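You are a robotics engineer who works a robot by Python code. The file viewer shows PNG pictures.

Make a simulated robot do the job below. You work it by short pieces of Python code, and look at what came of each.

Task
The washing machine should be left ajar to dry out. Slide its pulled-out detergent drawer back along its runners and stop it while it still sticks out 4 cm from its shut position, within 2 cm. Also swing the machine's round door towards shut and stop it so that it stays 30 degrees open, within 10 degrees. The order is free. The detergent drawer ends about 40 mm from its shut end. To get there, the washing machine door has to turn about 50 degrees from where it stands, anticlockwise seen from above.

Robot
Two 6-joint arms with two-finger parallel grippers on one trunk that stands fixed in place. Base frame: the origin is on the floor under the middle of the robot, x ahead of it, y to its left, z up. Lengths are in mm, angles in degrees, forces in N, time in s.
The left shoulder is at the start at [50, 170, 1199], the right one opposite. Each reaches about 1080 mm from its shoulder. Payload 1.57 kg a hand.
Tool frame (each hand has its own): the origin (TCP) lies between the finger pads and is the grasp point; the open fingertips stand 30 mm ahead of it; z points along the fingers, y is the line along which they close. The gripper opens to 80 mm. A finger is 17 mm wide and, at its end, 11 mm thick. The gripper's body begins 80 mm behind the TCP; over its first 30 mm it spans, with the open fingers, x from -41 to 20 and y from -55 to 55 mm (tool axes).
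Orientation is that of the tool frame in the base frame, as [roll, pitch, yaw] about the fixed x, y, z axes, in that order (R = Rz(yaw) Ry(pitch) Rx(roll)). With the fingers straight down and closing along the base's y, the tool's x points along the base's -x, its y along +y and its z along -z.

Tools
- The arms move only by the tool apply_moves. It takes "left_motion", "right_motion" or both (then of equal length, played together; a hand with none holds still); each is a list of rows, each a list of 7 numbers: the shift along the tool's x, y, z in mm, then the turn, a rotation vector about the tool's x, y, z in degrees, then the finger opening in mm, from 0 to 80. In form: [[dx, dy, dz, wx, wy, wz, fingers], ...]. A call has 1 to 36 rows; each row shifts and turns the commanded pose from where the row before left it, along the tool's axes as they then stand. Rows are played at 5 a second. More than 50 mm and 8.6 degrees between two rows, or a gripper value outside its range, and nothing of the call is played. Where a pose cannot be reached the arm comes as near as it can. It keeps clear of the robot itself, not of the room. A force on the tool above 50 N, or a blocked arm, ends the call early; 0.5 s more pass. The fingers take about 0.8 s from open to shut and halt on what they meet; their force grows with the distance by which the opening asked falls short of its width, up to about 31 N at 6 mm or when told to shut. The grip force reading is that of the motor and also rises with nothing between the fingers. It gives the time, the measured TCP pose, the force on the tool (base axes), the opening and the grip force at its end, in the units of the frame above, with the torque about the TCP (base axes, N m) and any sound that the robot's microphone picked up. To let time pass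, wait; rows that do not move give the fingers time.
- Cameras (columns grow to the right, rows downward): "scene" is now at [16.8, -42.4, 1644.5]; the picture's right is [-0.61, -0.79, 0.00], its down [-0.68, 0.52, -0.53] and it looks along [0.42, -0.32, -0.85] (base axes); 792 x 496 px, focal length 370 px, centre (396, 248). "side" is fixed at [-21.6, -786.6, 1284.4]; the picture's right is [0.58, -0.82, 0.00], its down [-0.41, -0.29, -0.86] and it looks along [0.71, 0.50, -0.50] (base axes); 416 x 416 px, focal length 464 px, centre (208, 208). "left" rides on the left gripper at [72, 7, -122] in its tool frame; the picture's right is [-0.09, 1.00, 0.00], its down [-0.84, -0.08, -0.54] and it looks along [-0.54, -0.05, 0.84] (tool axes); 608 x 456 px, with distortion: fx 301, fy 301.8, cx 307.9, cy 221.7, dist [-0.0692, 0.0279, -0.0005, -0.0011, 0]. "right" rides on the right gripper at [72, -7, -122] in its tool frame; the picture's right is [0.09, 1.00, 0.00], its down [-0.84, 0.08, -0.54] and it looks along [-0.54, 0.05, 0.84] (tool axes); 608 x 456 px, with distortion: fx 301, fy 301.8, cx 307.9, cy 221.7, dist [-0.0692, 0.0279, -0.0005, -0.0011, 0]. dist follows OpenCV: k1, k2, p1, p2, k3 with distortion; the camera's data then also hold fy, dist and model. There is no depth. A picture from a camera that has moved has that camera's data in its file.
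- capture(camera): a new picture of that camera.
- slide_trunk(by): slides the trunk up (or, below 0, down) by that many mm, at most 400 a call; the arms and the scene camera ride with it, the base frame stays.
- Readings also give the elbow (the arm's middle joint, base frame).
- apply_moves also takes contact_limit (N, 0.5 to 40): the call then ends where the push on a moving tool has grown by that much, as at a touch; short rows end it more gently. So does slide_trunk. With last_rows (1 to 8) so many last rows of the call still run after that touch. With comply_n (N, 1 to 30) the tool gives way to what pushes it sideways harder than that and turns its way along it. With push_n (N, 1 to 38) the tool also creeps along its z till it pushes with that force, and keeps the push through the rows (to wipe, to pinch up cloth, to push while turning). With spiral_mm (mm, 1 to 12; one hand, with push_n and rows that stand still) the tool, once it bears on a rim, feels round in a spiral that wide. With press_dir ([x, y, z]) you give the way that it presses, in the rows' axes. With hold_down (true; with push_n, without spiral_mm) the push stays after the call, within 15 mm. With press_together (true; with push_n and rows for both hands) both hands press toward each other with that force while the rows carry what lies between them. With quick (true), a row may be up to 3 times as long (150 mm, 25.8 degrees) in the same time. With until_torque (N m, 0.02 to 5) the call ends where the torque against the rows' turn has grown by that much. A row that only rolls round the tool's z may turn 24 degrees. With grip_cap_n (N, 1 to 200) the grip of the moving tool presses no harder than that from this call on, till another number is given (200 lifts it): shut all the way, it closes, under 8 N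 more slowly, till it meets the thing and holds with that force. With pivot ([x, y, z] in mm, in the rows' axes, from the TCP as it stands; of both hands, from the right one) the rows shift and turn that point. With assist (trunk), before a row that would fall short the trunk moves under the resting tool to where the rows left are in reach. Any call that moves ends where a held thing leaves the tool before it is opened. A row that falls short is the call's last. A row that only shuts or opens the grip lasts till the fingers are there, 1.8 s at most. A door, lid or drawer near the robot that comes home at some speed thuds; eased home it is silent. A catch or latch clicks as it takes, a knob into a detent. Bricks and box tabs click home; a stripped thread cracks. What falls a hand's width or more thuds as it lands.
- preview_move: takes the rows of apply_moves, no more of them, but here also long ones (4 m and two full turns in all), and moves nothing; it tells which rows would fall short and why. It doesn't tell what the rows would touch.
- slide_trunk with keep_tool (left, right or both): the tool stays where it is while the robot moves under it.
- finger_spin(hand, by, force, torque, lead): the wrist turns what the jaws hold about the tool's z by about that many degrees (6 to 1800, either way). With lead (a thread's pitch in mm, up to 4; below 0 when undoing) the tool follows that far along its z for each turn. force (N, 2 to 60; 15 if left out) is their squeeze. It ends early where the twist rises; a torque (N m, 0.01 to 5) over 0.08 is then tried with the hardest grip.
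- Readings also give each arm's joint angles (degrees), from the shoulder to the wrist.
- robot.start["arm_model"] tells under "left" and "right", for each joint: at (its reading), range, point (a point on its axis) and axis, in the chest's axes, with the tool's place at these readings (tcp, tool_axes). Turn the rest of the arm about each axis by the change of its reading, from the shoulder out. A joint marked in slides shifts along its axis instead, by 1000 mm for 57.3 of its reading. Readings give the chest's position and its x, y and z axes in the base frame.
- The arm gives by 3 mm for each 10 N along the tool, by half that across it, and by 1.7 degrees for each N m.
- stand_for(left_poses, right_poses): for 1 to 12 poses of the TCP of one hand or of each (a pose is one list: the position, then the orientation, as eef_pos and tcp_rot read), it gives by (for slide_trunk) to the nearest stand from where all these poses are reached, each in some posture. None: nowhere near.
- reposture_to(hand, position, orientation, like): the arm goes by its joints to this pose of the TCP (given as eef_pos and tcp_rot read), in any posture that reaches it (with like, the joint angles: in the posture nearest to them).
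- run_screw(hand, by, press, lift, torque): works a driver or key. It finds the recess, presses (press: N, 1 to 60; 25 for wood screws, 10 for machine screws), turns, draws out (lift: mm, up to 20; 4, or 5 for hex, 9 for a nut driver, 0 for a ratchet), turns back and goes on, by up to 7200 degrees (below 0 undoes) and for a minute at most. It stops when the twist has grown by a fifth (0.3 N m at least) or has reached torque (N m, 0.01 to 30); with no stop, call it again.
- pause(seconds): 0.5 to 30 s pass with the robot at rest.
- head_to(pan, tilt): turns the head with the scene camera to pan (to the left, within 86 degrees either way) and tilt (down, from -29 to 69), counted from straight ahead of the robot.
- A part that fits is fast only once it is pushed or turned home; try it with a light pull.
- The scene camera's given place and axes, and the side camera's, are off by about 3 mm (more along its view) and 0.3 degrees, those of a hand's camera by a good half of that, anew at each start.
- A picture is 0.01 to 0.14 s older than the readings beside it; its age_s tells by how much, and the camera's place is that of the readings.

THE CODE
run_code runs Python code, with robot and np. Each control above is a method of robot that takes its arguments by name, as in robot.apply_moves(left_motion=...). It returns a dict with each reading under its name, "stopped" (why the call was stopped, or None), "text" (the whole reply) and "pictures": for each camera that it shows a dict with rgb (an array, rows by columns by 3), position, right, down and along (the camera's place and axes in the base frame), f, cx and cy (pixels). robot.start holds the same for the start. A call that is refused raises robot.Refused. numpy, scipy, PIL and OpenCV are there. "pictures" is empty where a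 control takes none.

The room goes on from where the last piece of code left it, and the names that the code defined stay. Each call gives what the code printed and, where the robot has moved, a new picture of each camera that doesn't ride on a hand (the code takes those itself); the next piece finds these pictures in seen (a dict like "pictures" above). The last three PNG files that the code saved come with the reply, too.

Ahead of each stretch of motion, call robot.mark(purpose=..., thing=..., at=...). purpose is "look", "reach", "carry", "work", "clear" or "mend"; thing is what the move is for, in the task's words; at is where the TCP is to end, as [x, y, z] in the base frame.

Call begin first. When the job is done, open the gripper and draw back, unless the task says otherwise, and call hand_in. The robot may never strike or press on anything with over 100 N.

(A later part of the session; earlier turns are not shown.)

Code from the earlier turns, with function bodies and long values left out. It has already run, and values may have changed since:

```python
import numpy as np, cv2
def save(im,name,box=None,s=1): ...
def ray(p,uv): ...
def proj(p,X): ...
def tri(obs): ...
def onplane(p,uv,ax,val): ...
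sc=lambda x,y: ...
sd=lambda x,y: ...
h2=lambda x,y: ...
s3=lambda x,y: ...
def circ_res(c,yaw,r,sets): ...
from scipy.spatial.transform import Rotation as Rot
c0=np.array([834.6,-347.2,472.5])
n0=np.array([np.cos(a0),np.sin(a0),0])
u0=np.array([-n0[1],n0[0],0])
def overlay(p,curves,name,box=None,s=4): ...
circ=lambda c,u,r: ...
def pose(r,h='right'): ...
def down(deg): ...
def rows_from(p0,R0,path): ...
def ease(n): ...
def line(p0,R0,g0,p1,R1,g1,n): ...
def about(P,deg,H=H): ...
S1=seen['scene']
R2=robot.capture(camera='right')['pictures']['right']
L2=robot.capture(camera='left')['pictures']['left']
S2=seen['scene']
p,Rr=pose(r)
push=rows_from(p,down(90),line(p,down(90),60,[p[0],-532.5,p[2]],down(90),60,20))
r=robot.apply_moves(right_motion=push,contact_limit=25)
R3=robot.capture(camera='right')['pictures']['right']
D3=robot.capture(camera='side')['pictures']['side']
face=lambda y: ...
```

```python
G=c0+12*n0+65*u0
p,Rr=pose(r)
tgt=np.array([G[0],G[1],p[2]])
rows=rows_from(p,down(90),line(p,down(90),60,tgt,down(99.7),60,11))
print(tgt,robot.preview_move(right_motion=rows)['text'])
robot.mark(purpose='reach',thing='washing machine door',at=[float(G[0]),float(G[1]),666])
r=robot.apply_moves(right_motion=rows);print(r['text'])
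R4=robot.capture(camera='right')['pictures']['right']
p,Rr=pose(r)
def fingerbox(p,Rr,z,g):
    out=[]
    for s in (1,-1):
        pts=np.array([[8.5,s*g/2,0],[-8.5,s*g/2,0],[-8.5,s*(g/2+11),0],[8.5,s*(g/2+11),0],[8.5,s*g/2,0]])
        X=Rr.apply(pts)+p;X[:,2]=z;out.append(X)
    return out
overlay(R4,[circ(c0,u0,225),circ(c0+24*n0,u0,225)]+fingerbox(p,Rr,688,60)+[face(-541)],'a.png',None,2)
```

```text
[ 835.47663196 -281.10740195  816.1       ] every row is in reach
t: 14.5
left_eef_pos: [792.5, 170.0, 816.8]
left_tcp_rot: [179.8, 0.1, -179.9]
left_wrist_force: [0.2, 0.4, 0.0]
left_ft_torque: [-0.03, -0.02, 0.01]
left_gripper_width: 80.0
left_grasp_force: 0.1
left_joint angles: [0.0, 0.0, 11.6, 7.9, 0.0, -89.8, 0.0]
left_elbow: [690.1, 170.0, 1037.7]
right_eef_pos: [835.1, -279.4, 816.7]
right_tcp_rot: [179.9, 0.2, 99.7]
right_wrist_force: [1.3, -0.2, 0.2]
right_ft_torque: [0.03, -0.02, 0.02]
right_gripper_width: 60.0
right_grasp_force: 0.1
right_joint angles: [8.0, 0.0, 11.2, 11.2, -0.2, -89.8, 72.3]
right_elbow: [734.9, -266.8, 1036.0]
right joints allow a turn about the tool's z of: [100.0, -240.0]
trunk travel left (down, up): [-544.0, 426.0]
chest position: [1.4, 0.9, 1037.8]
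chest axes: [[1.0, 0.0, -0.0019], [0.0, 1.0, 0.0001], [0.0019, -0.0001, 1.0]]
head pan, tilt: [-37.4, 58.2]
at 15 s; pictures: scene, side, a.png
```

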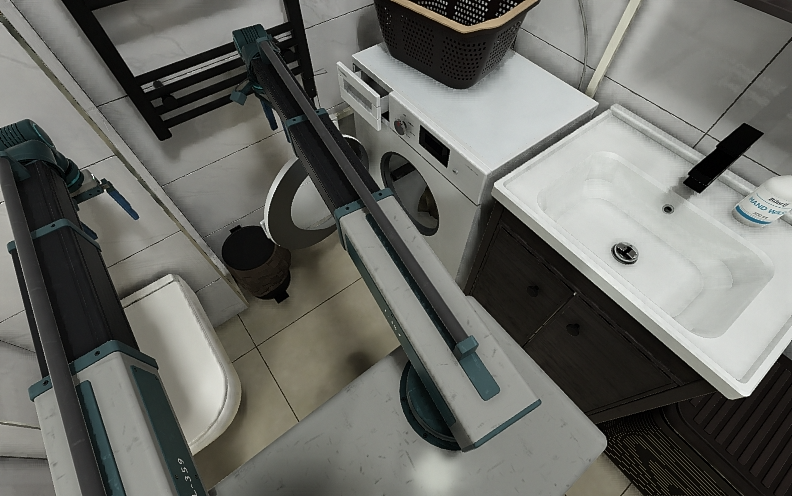

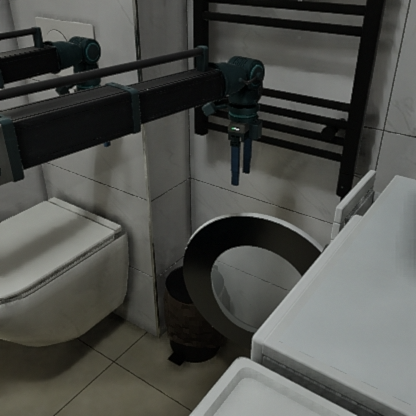

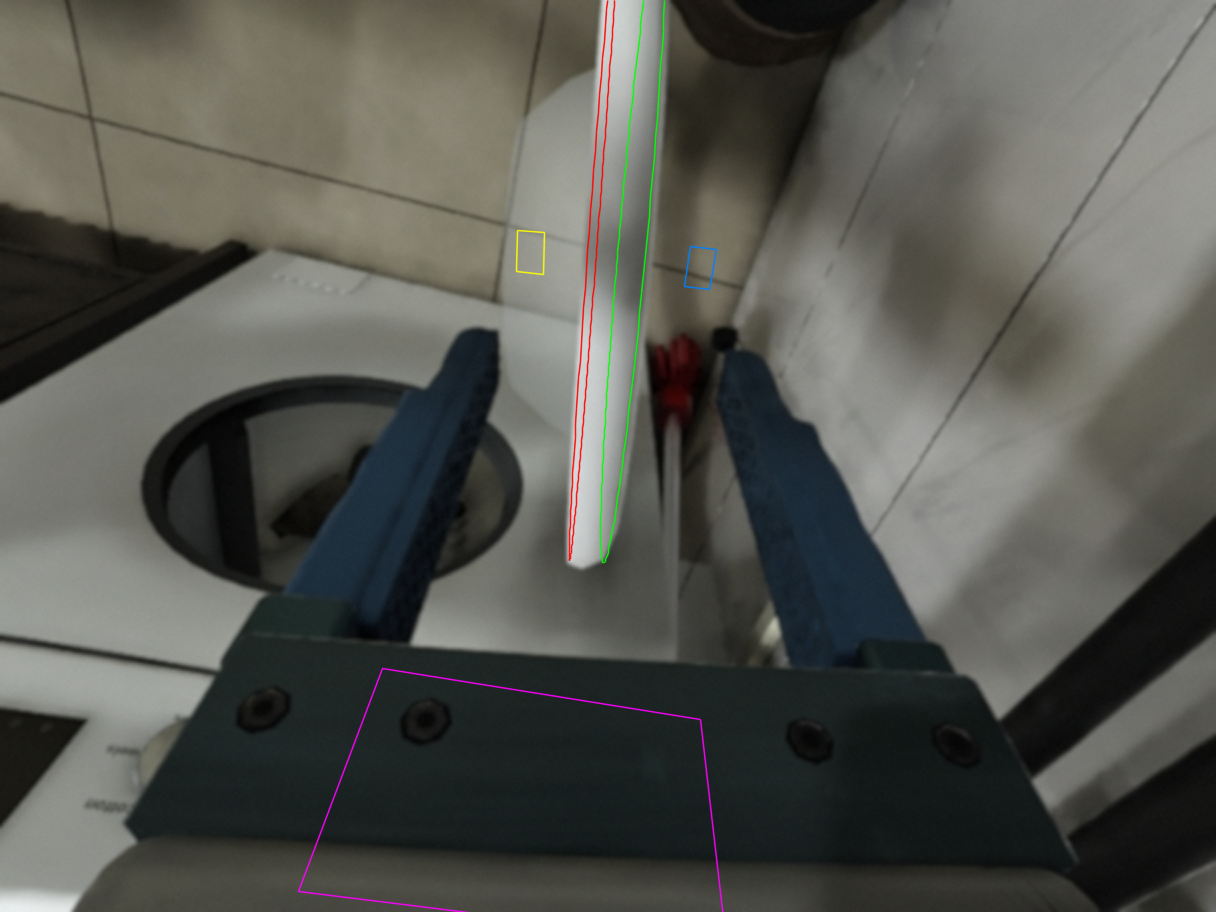

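```python
robot.mark(purpose='reach',thing='washing machine door',at=[835,-280,668])
r=robot.slide_trunk(by=-148);print(r['text'])
R5=robot.capture(camera='right')['pictures']['right']
overlay(R5,[circ(c0,u0,225)[25:90],circ(c0+24*n0,u0,225)[25:90]],'a.png',None,2)
```

```text
t: 16.8
left_eef_pos: [792.6, 169.9, 668.4]
left_tcp_rot: [179.8, 0.1, -179.9]
left_wrist_force: [-0.3, 0.2, -1.0]
left_ft_torque: [0.02, 0.04, -0.01]
left_gripper_width: 80.0
left_grasp_force: 0.0
left_joint angles: [0.0, 0.0, 11.6, 7.9, 0.0, -89.8, 0.0]
left_elbow: [689.0, 171.2, 891.4]
right_eef_pos: [835.3, -280.7, 667.2]
right_tcp_rot: [179.9, 0.2, 99.7]
right_wrist_force: [0.1, -0.6, 0.6]
right_ft_torque: [0.0, -0.01, -0.02]
right_gripper_width: 60.0
right_grasp_force: 0.1
right_joint angles: [8.0, 0.0, 11.2, 11.2, -0.1, -89.8, 72.3]
right_elbow: [733.0, -267.2, 890.3]
trunk travel left (down, up): [-396.0, 574.0]
chest position: [0.6, -1.2, 889.6]
chest axes: [[1.0, 0.0, -0.0019], [0.0, 1.0, 0.0002], [0.0019, -0.0002, 1.0]]
head pan, tilt: [-37.4, 58.2]
at 17 s; pictures: scene, side, a.png
```

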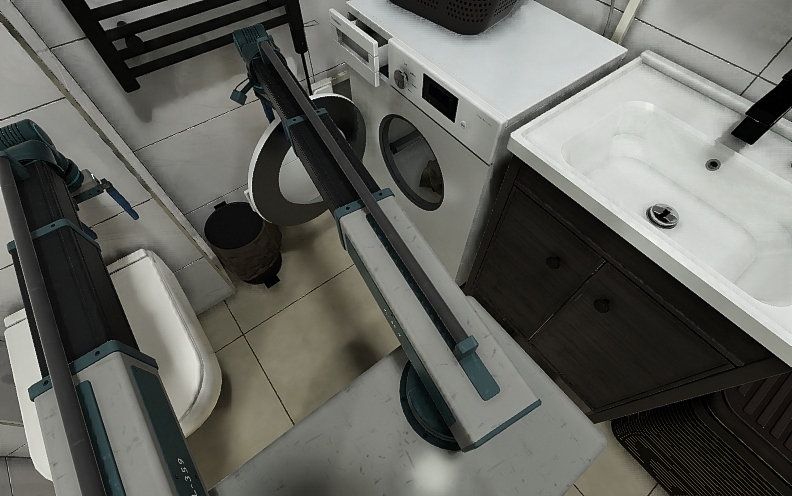

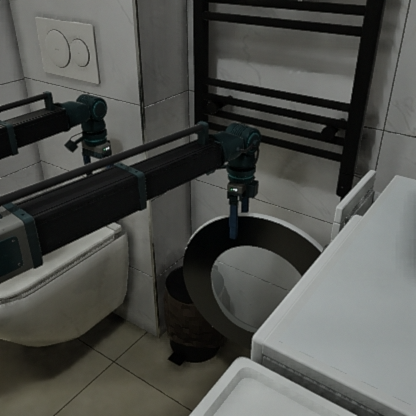

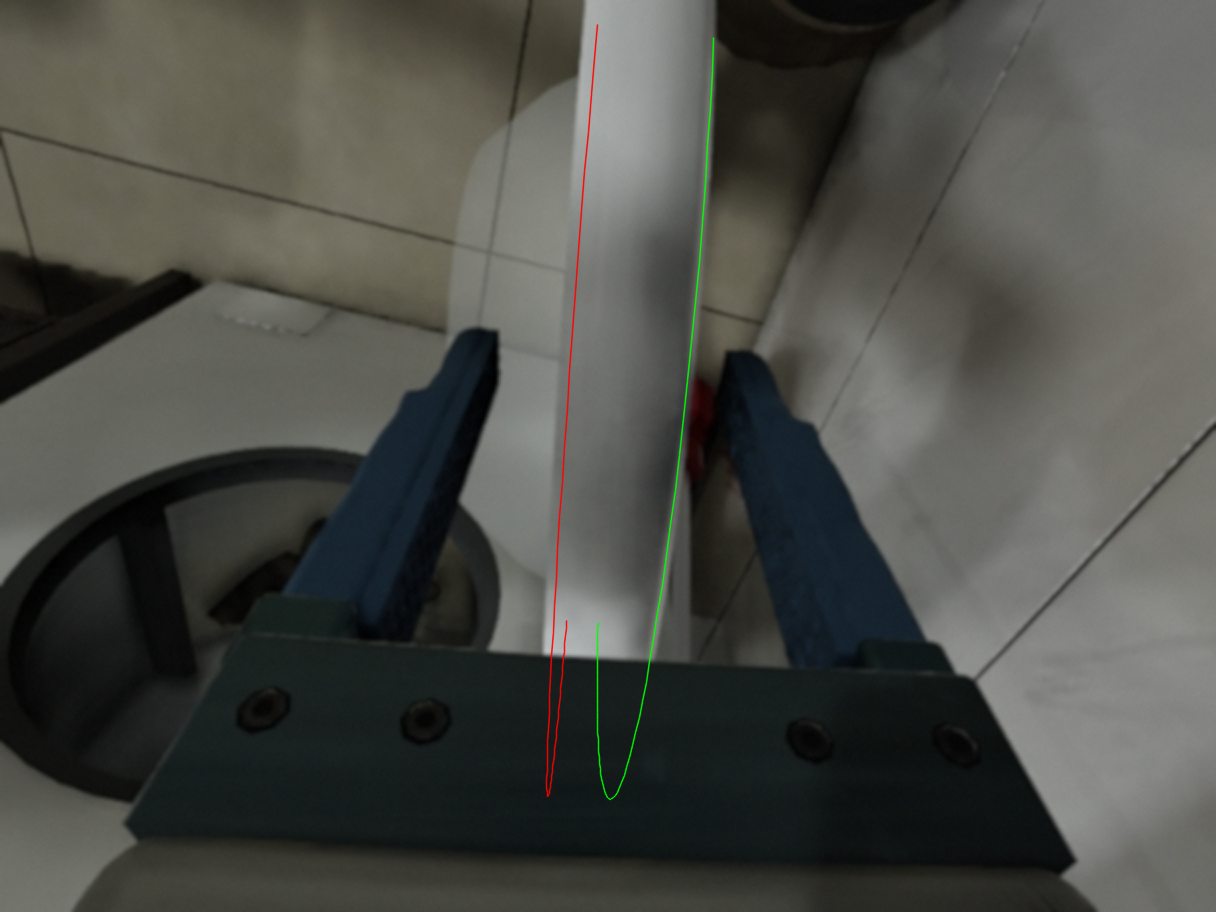

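```python
p,Rr=pose(r)
robot.mark(purpose='reach',thing='washing machine door',at=[float(x) for x in p])
r=robot.apply_moves(right_motion=[[0,0,0,0,0,0,0]],grip_cap_n=12);print(r['text'])
p,Rr=pose(r)
path=[(about(p,50.3*s),down(99.7+50.3*s),0) for s in ease(22)]
swing=rows_from(p,down(99.7),path)
print(path[-1][0],robot.preview_move(right_motion=swing)['text'])
R6=robot.capture(camera='right')['pictures']['right'];save(R6,'a.png',None,2)
```

```text
t: 19.1
left_eef_pos: [792.7, 169.9, 668.4]
left_tcp_rot: [179.9, 0.1, -179.9]
left_wrist_force: [0.3, -0.7, -0.4]
left_mean force: [-0.14, 0.05, 0.0]
left_ft_torque: [0.01, -0.01, -0.01]
left_gripper_width: 80.0
left_grasp_force: 0.1
left_joint angles: [0.0, 0.0, 11.6, 7.9, 0.0, -89.8, 0.0]
left_elbow: [689.0, 171.2, 891.4]
right_eef_pos: [836.8, -281.5, 669.2]
right_tcp_rot: [-179.9, -0.1, 99.8]
right_wrist_force: [0.2, 0.1, -0.6]
right_mean force: [0.14, 0.09, -0.05]
right_ft_torque: [-0.03, -0.01, 0.04]
right_gripper_width: 28.8
right_grasp_force: 12.2
right_joint angles: [8.1, 0.0, 11.2, 11.2, 0.1, -90.0, 72.1]
right_elbow: [736.0, -263.8, 888.5]
right joints allow a turn about the tool's z of: [100.0, -240.0]
trunk travel left (down, up): [-396.0, 574.0]
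chest position: [0.6, -1.1, 889.5]
chest axes: [[1.0, 0.0, -0.0019], [0.0, 1.0, 0.0001], [0.0019, -0.0001, 1.0]]
head pan, tilt: [-37.4, 58.2]
[ 636.69174373 -427.28325963  669.2       ] every row is in reach
at 19 s; pictures: scene, side, a.png
```

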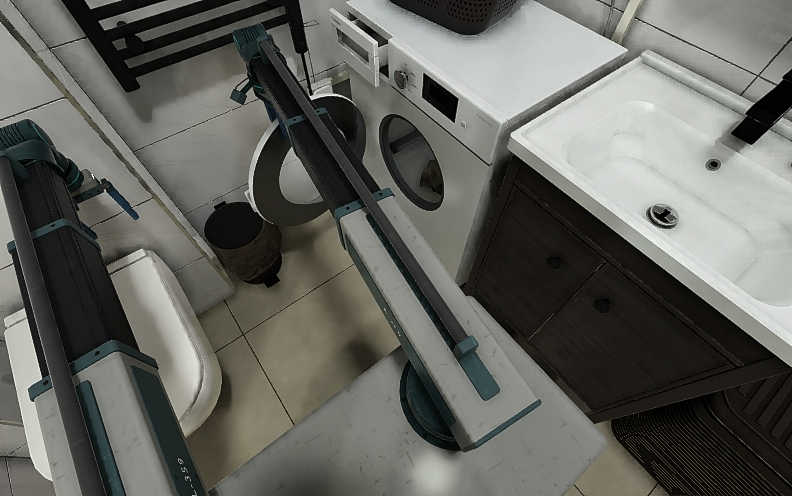

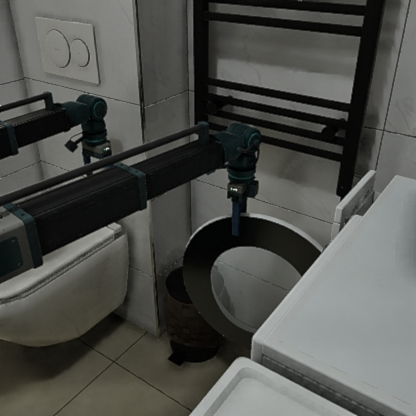

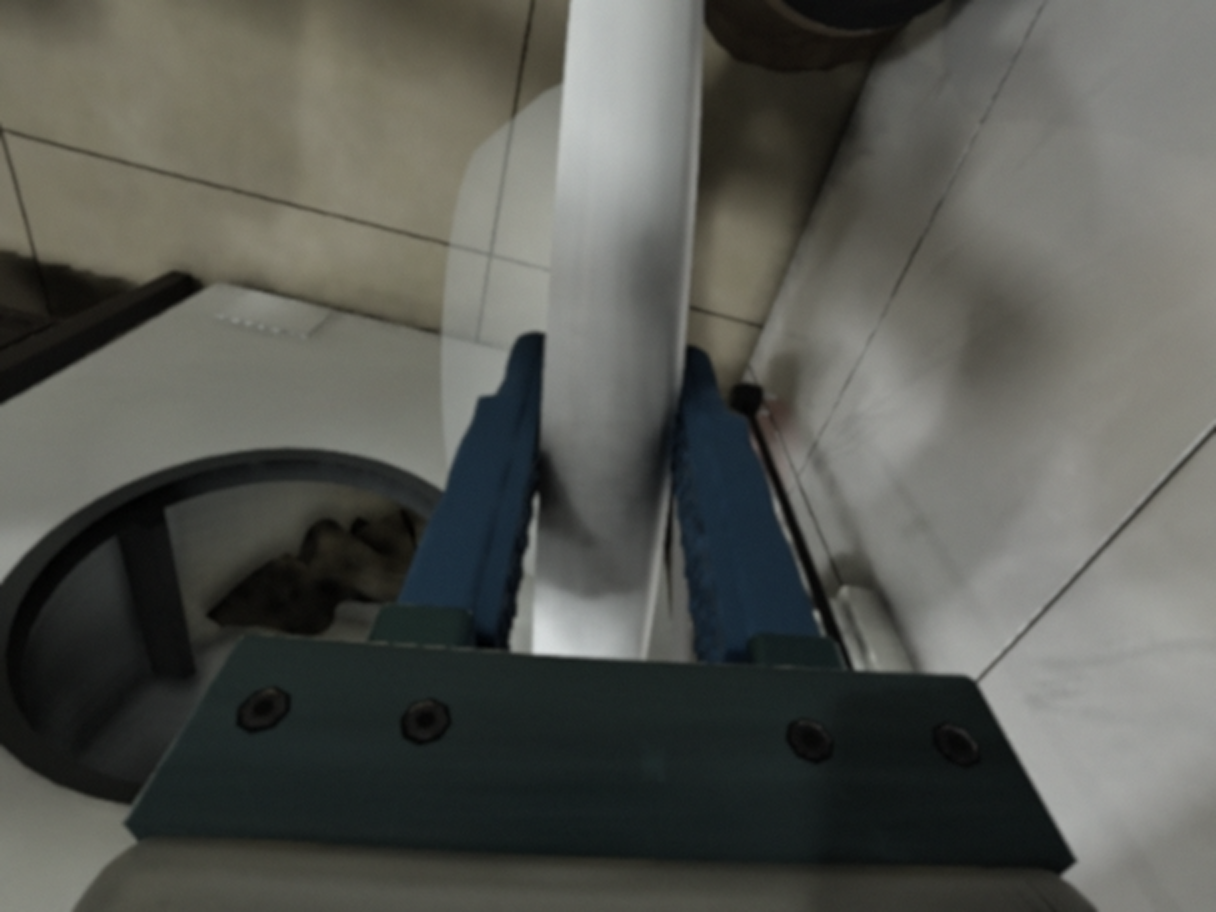

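```python
robot.mark(purpose='work',thing='washing machine door',at=[float(x) for x in path[-1][0]])
r=robot.apply_moves(right_motion=swing);print(r['text'])
def doorc(openang,off=0):
    d=80.3-openang;Rz=Rot.from_euler('z',d,degrees=True)
    return circ(about(c0+off*n0,d),Rz.apply(u0),225)
R7=robot.capture(camera='right')['pictures']['right'];save(R7,'a.png',None,2)
S7=robot.capture(camera='scene')['pictures']['scene']
L7=robot.capture(camera='left')['pictures']['left']
overlay(S7,[doorc(30,22),doorc(20,22),doorc(40,22)],'b.png',(280,40,500,280),4)
save(L7,'c.png',None,1)
```

```text
t: 23.7
left_eef_pos: [792.7, 169.7, 668.6]
left_tcp_rot: [179.8, 0.1, -179.9]
left_wrist_force: [-0.2, 0.7, -0.2]
left_ft_torque: [0.02, 0.01, -0.02]
left_gripper_width: 80.0
left_grasp_force: 0.1
left_joint angles: [0.0, 0.0, 11.6, 7.9, 0.0, -89.8, 0.0]
left_elbow: [693.0, 168.8, 890.5]
right_eef_pos: [631.7, -425.9, 667.2]
right_tcp_rot: [-180.0, -0.1, 150.4]
right_wrist_force: [-6.3, 5.7, -1.9]
right_ft_torque: [-0.02, -0.16, 0.31]
right_gripper_width: 28.8
right_grasp_force: 12.3
right_joint angles: [23.7, 0.0, 6.7, 6.7, 0.0, -90.0, 5.9]
right_elbow: [542.0, -385.6, 889.9]
right joints allow a turn about the tool's z of: [160.0, -170.0]
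trunk travel left (down, up): [-396.0, 574.0]
chest position: [0.3, -1.4, 889.5]
chest axes: [[1.0, 0.0, -0.0016], [0.0, 1.0, 0.0004], [0.0016, -0.0004, 1.0]]
head pan, tilt: [-37.4, 58.2]
at 24 s; pictures: scene, side, a.png, b.png, c.png
```

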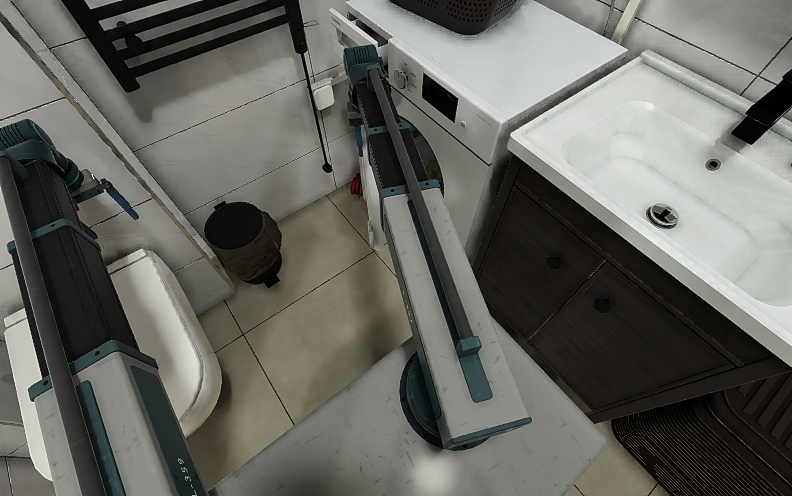

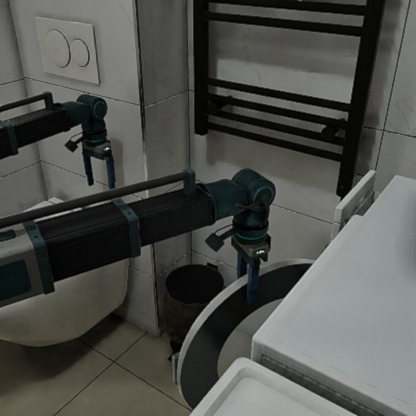

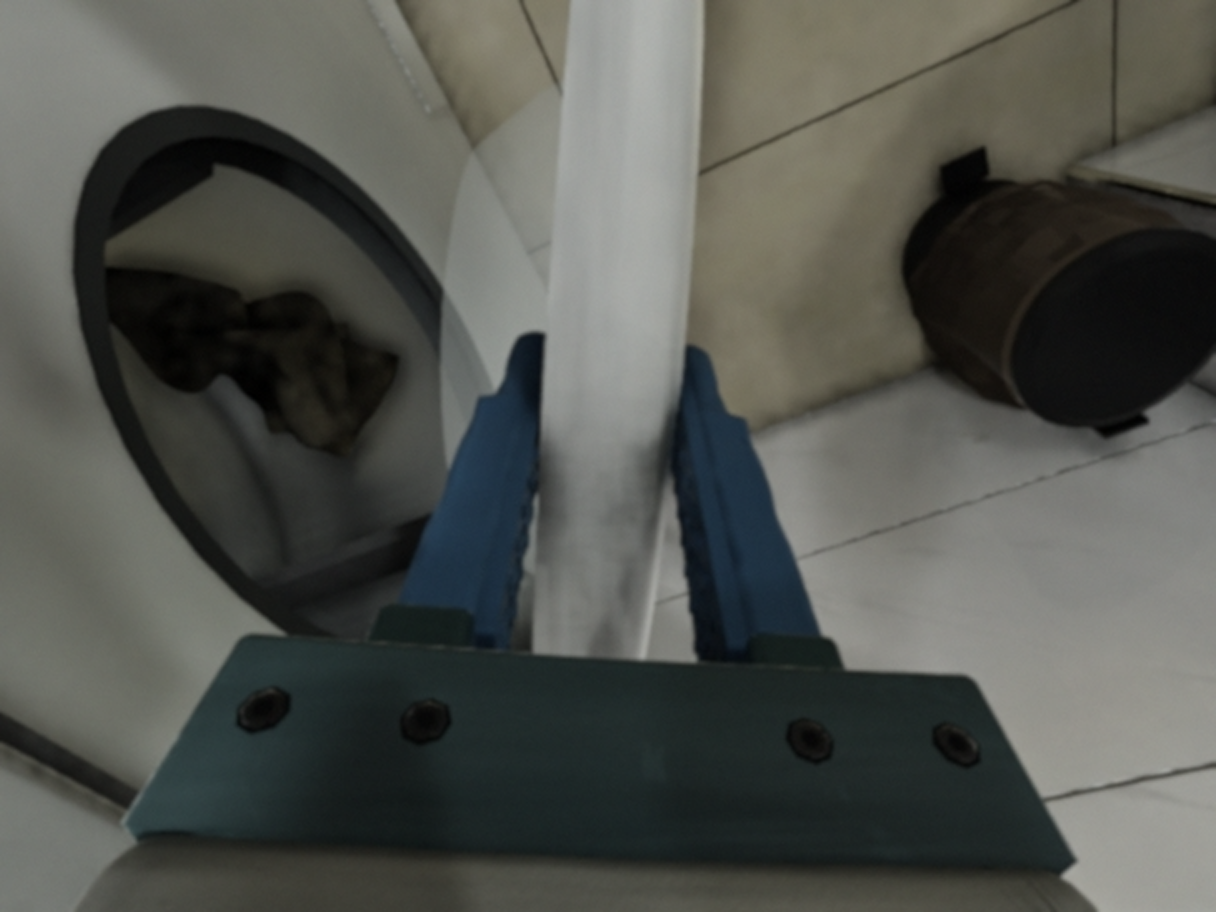

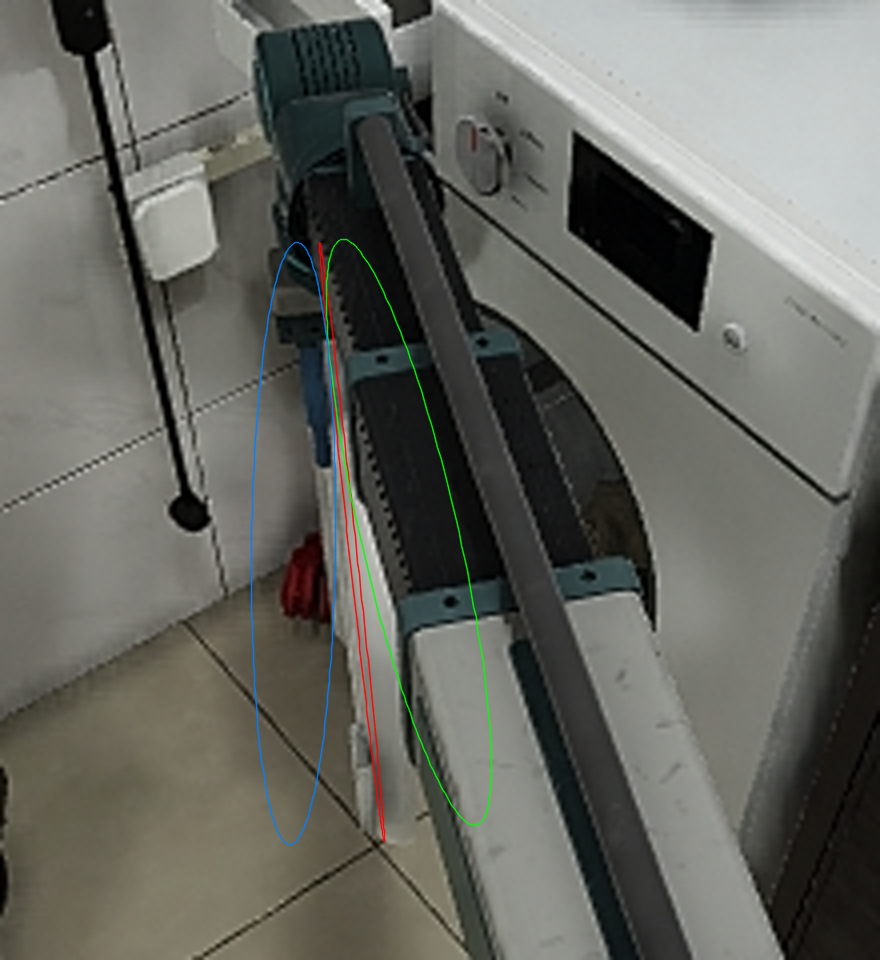

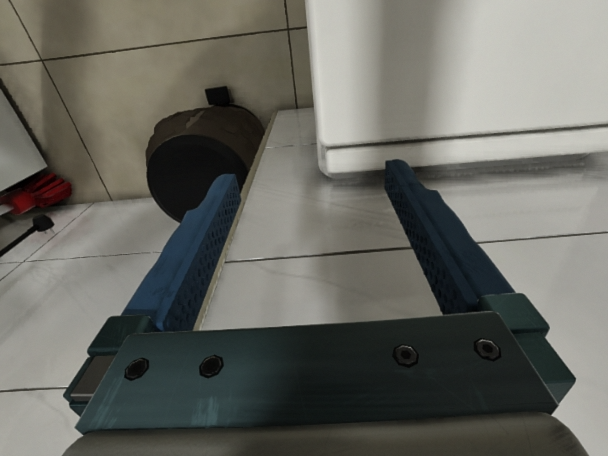

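```python
p,Rr=pose(r)
robot.mark(purpose='clear',thing='washing machine door',at=[float(p[0]),float(p[1]),float(p[2]+280)])
r=robot.apply_moves(right_motion=[[0,0,0,0,0,0,80]]);print(r['right_gripper_width'],r['right_wrist_force'],r['stopped'])
if r['right_gripper_width']>70:
    r=robot.slide_trunk(by=280);print(r['text'])
R8=robot.capture(camera='right')['pictures']['right']
S8=robot.capture(camera='scene')['pictures']['scene']
D8=robot.capture(camera='side')['pictures']['side']
overlay(R8,[doorc(30),doorc(20),doorc(40),face(-541)],'a.png',None,2)
overlay(D8,[doorc(30),doorc(20),doorc(40),face(-541)],'b.png',(140,140,416,416),4)
```

```text
79.9 [0.4, -0.2, -0.2] None
t: 28.9
left_eef_pos: [794.3, 170.1, 949.3]
left_tcp_rot: [179.8, 0.1, -179.9]
left_wrist_force: [-0.7, -0.9, -1.4]
left_ft_torque: [-0.02, -0.01, 0.02]
left_gripper_width: 80.0
left_grasp_force: 0.1
left_joint angles: [0.0, 0.0, 11.6, 7.9, -0.1, -89.9, 0.0]
left_elbow: [693.1, 170.1, 1169.6]
right_eef_pos: [632.7, -424.8, 949.2]
right_tcp_rot: [-179.9, -0.3, 150.5]
right_wrist_force: [0.8, -0.1, 0.4]
right_ft_torque: [0.02, 0.0, 0.03]
right_gripper_width: 79.9
right_grasp_force: 0.0
right_joint angles: [23.7, 0.0, 6.7, 6.7, 0.0, -90.1, 5.7]
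right_elbow: [539.0, -384.7, 1171.3]
trunk travel left (down, up): [-675.0, 295.0]
chest position: [2.1, -1.0, 1170.7]
chest axes: [[1.0, 0.0, -0.0016], [0.0, 1.0, 0.0004], [0.0016, -0.0004, 1.0]]
head pan, tilt: [-37.4, 58.2]
at 29 s; pictures: scene, side, a.png, b.png
```

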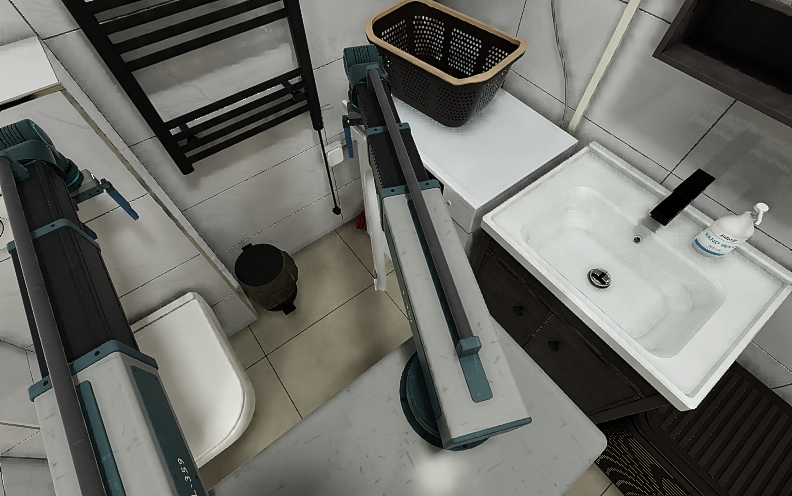

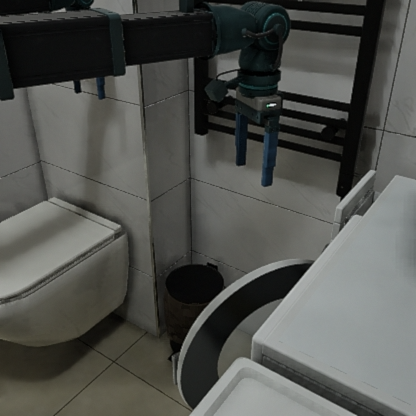

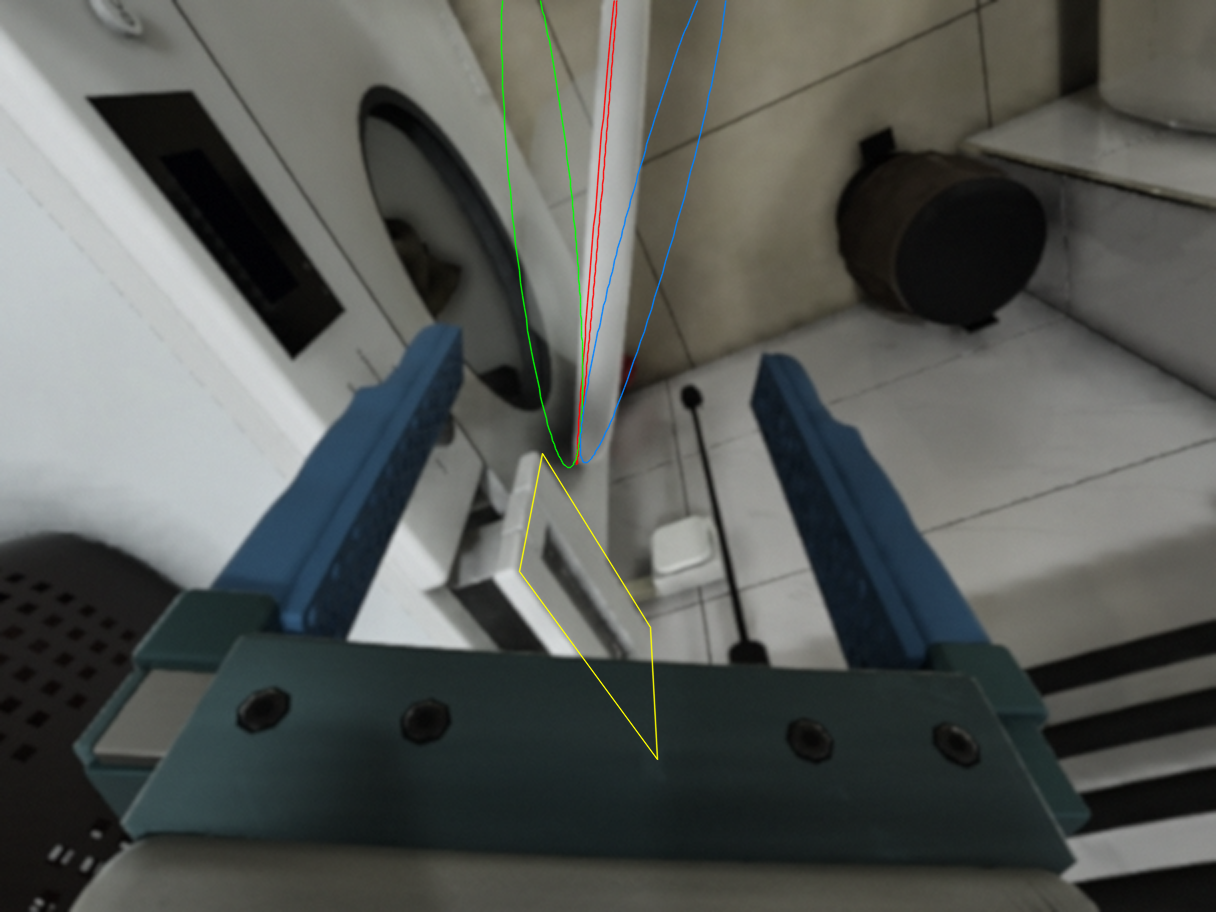

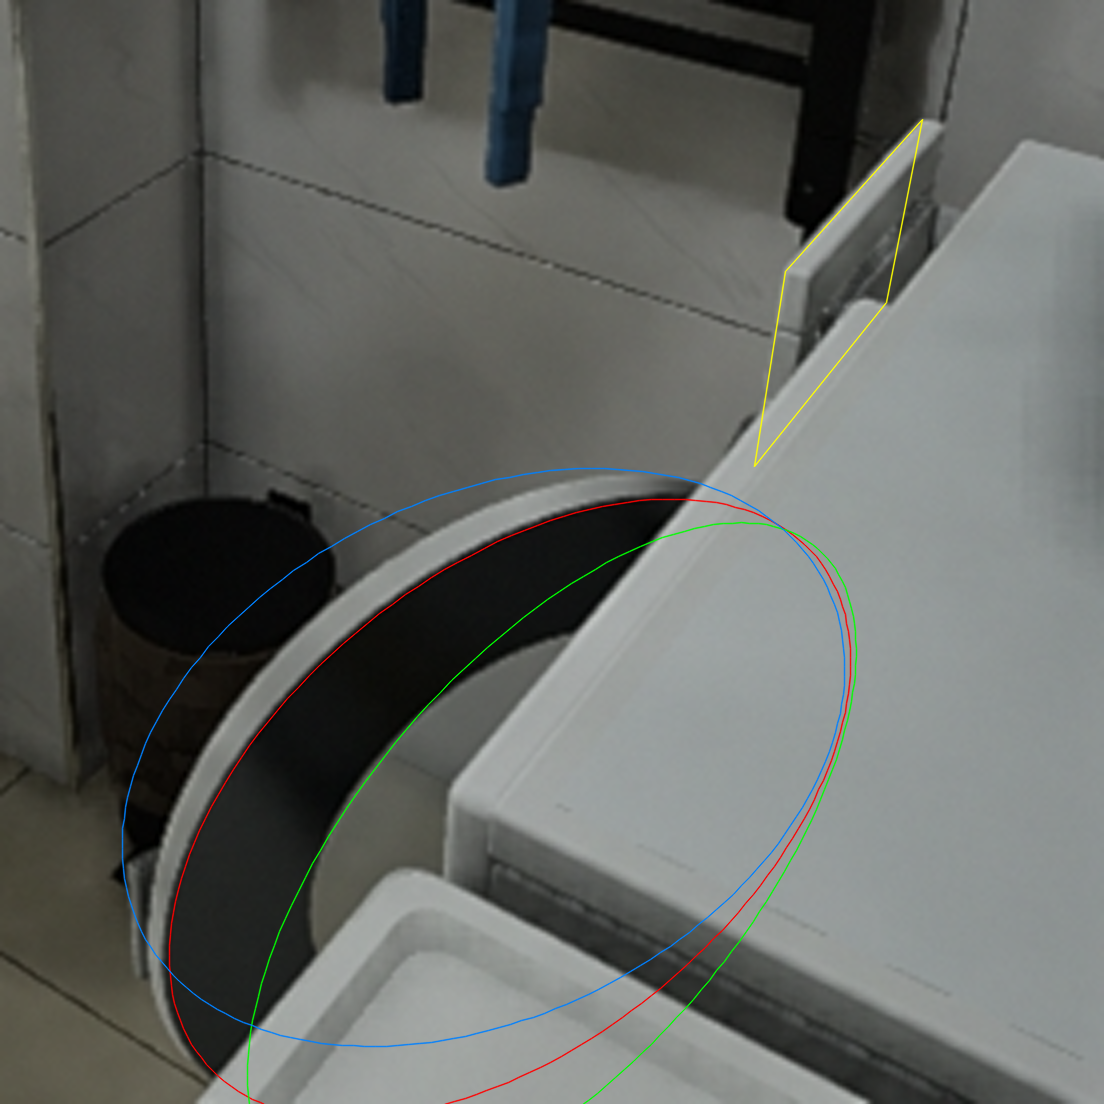

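Request:
hand_in()

```text
Handed in.
```

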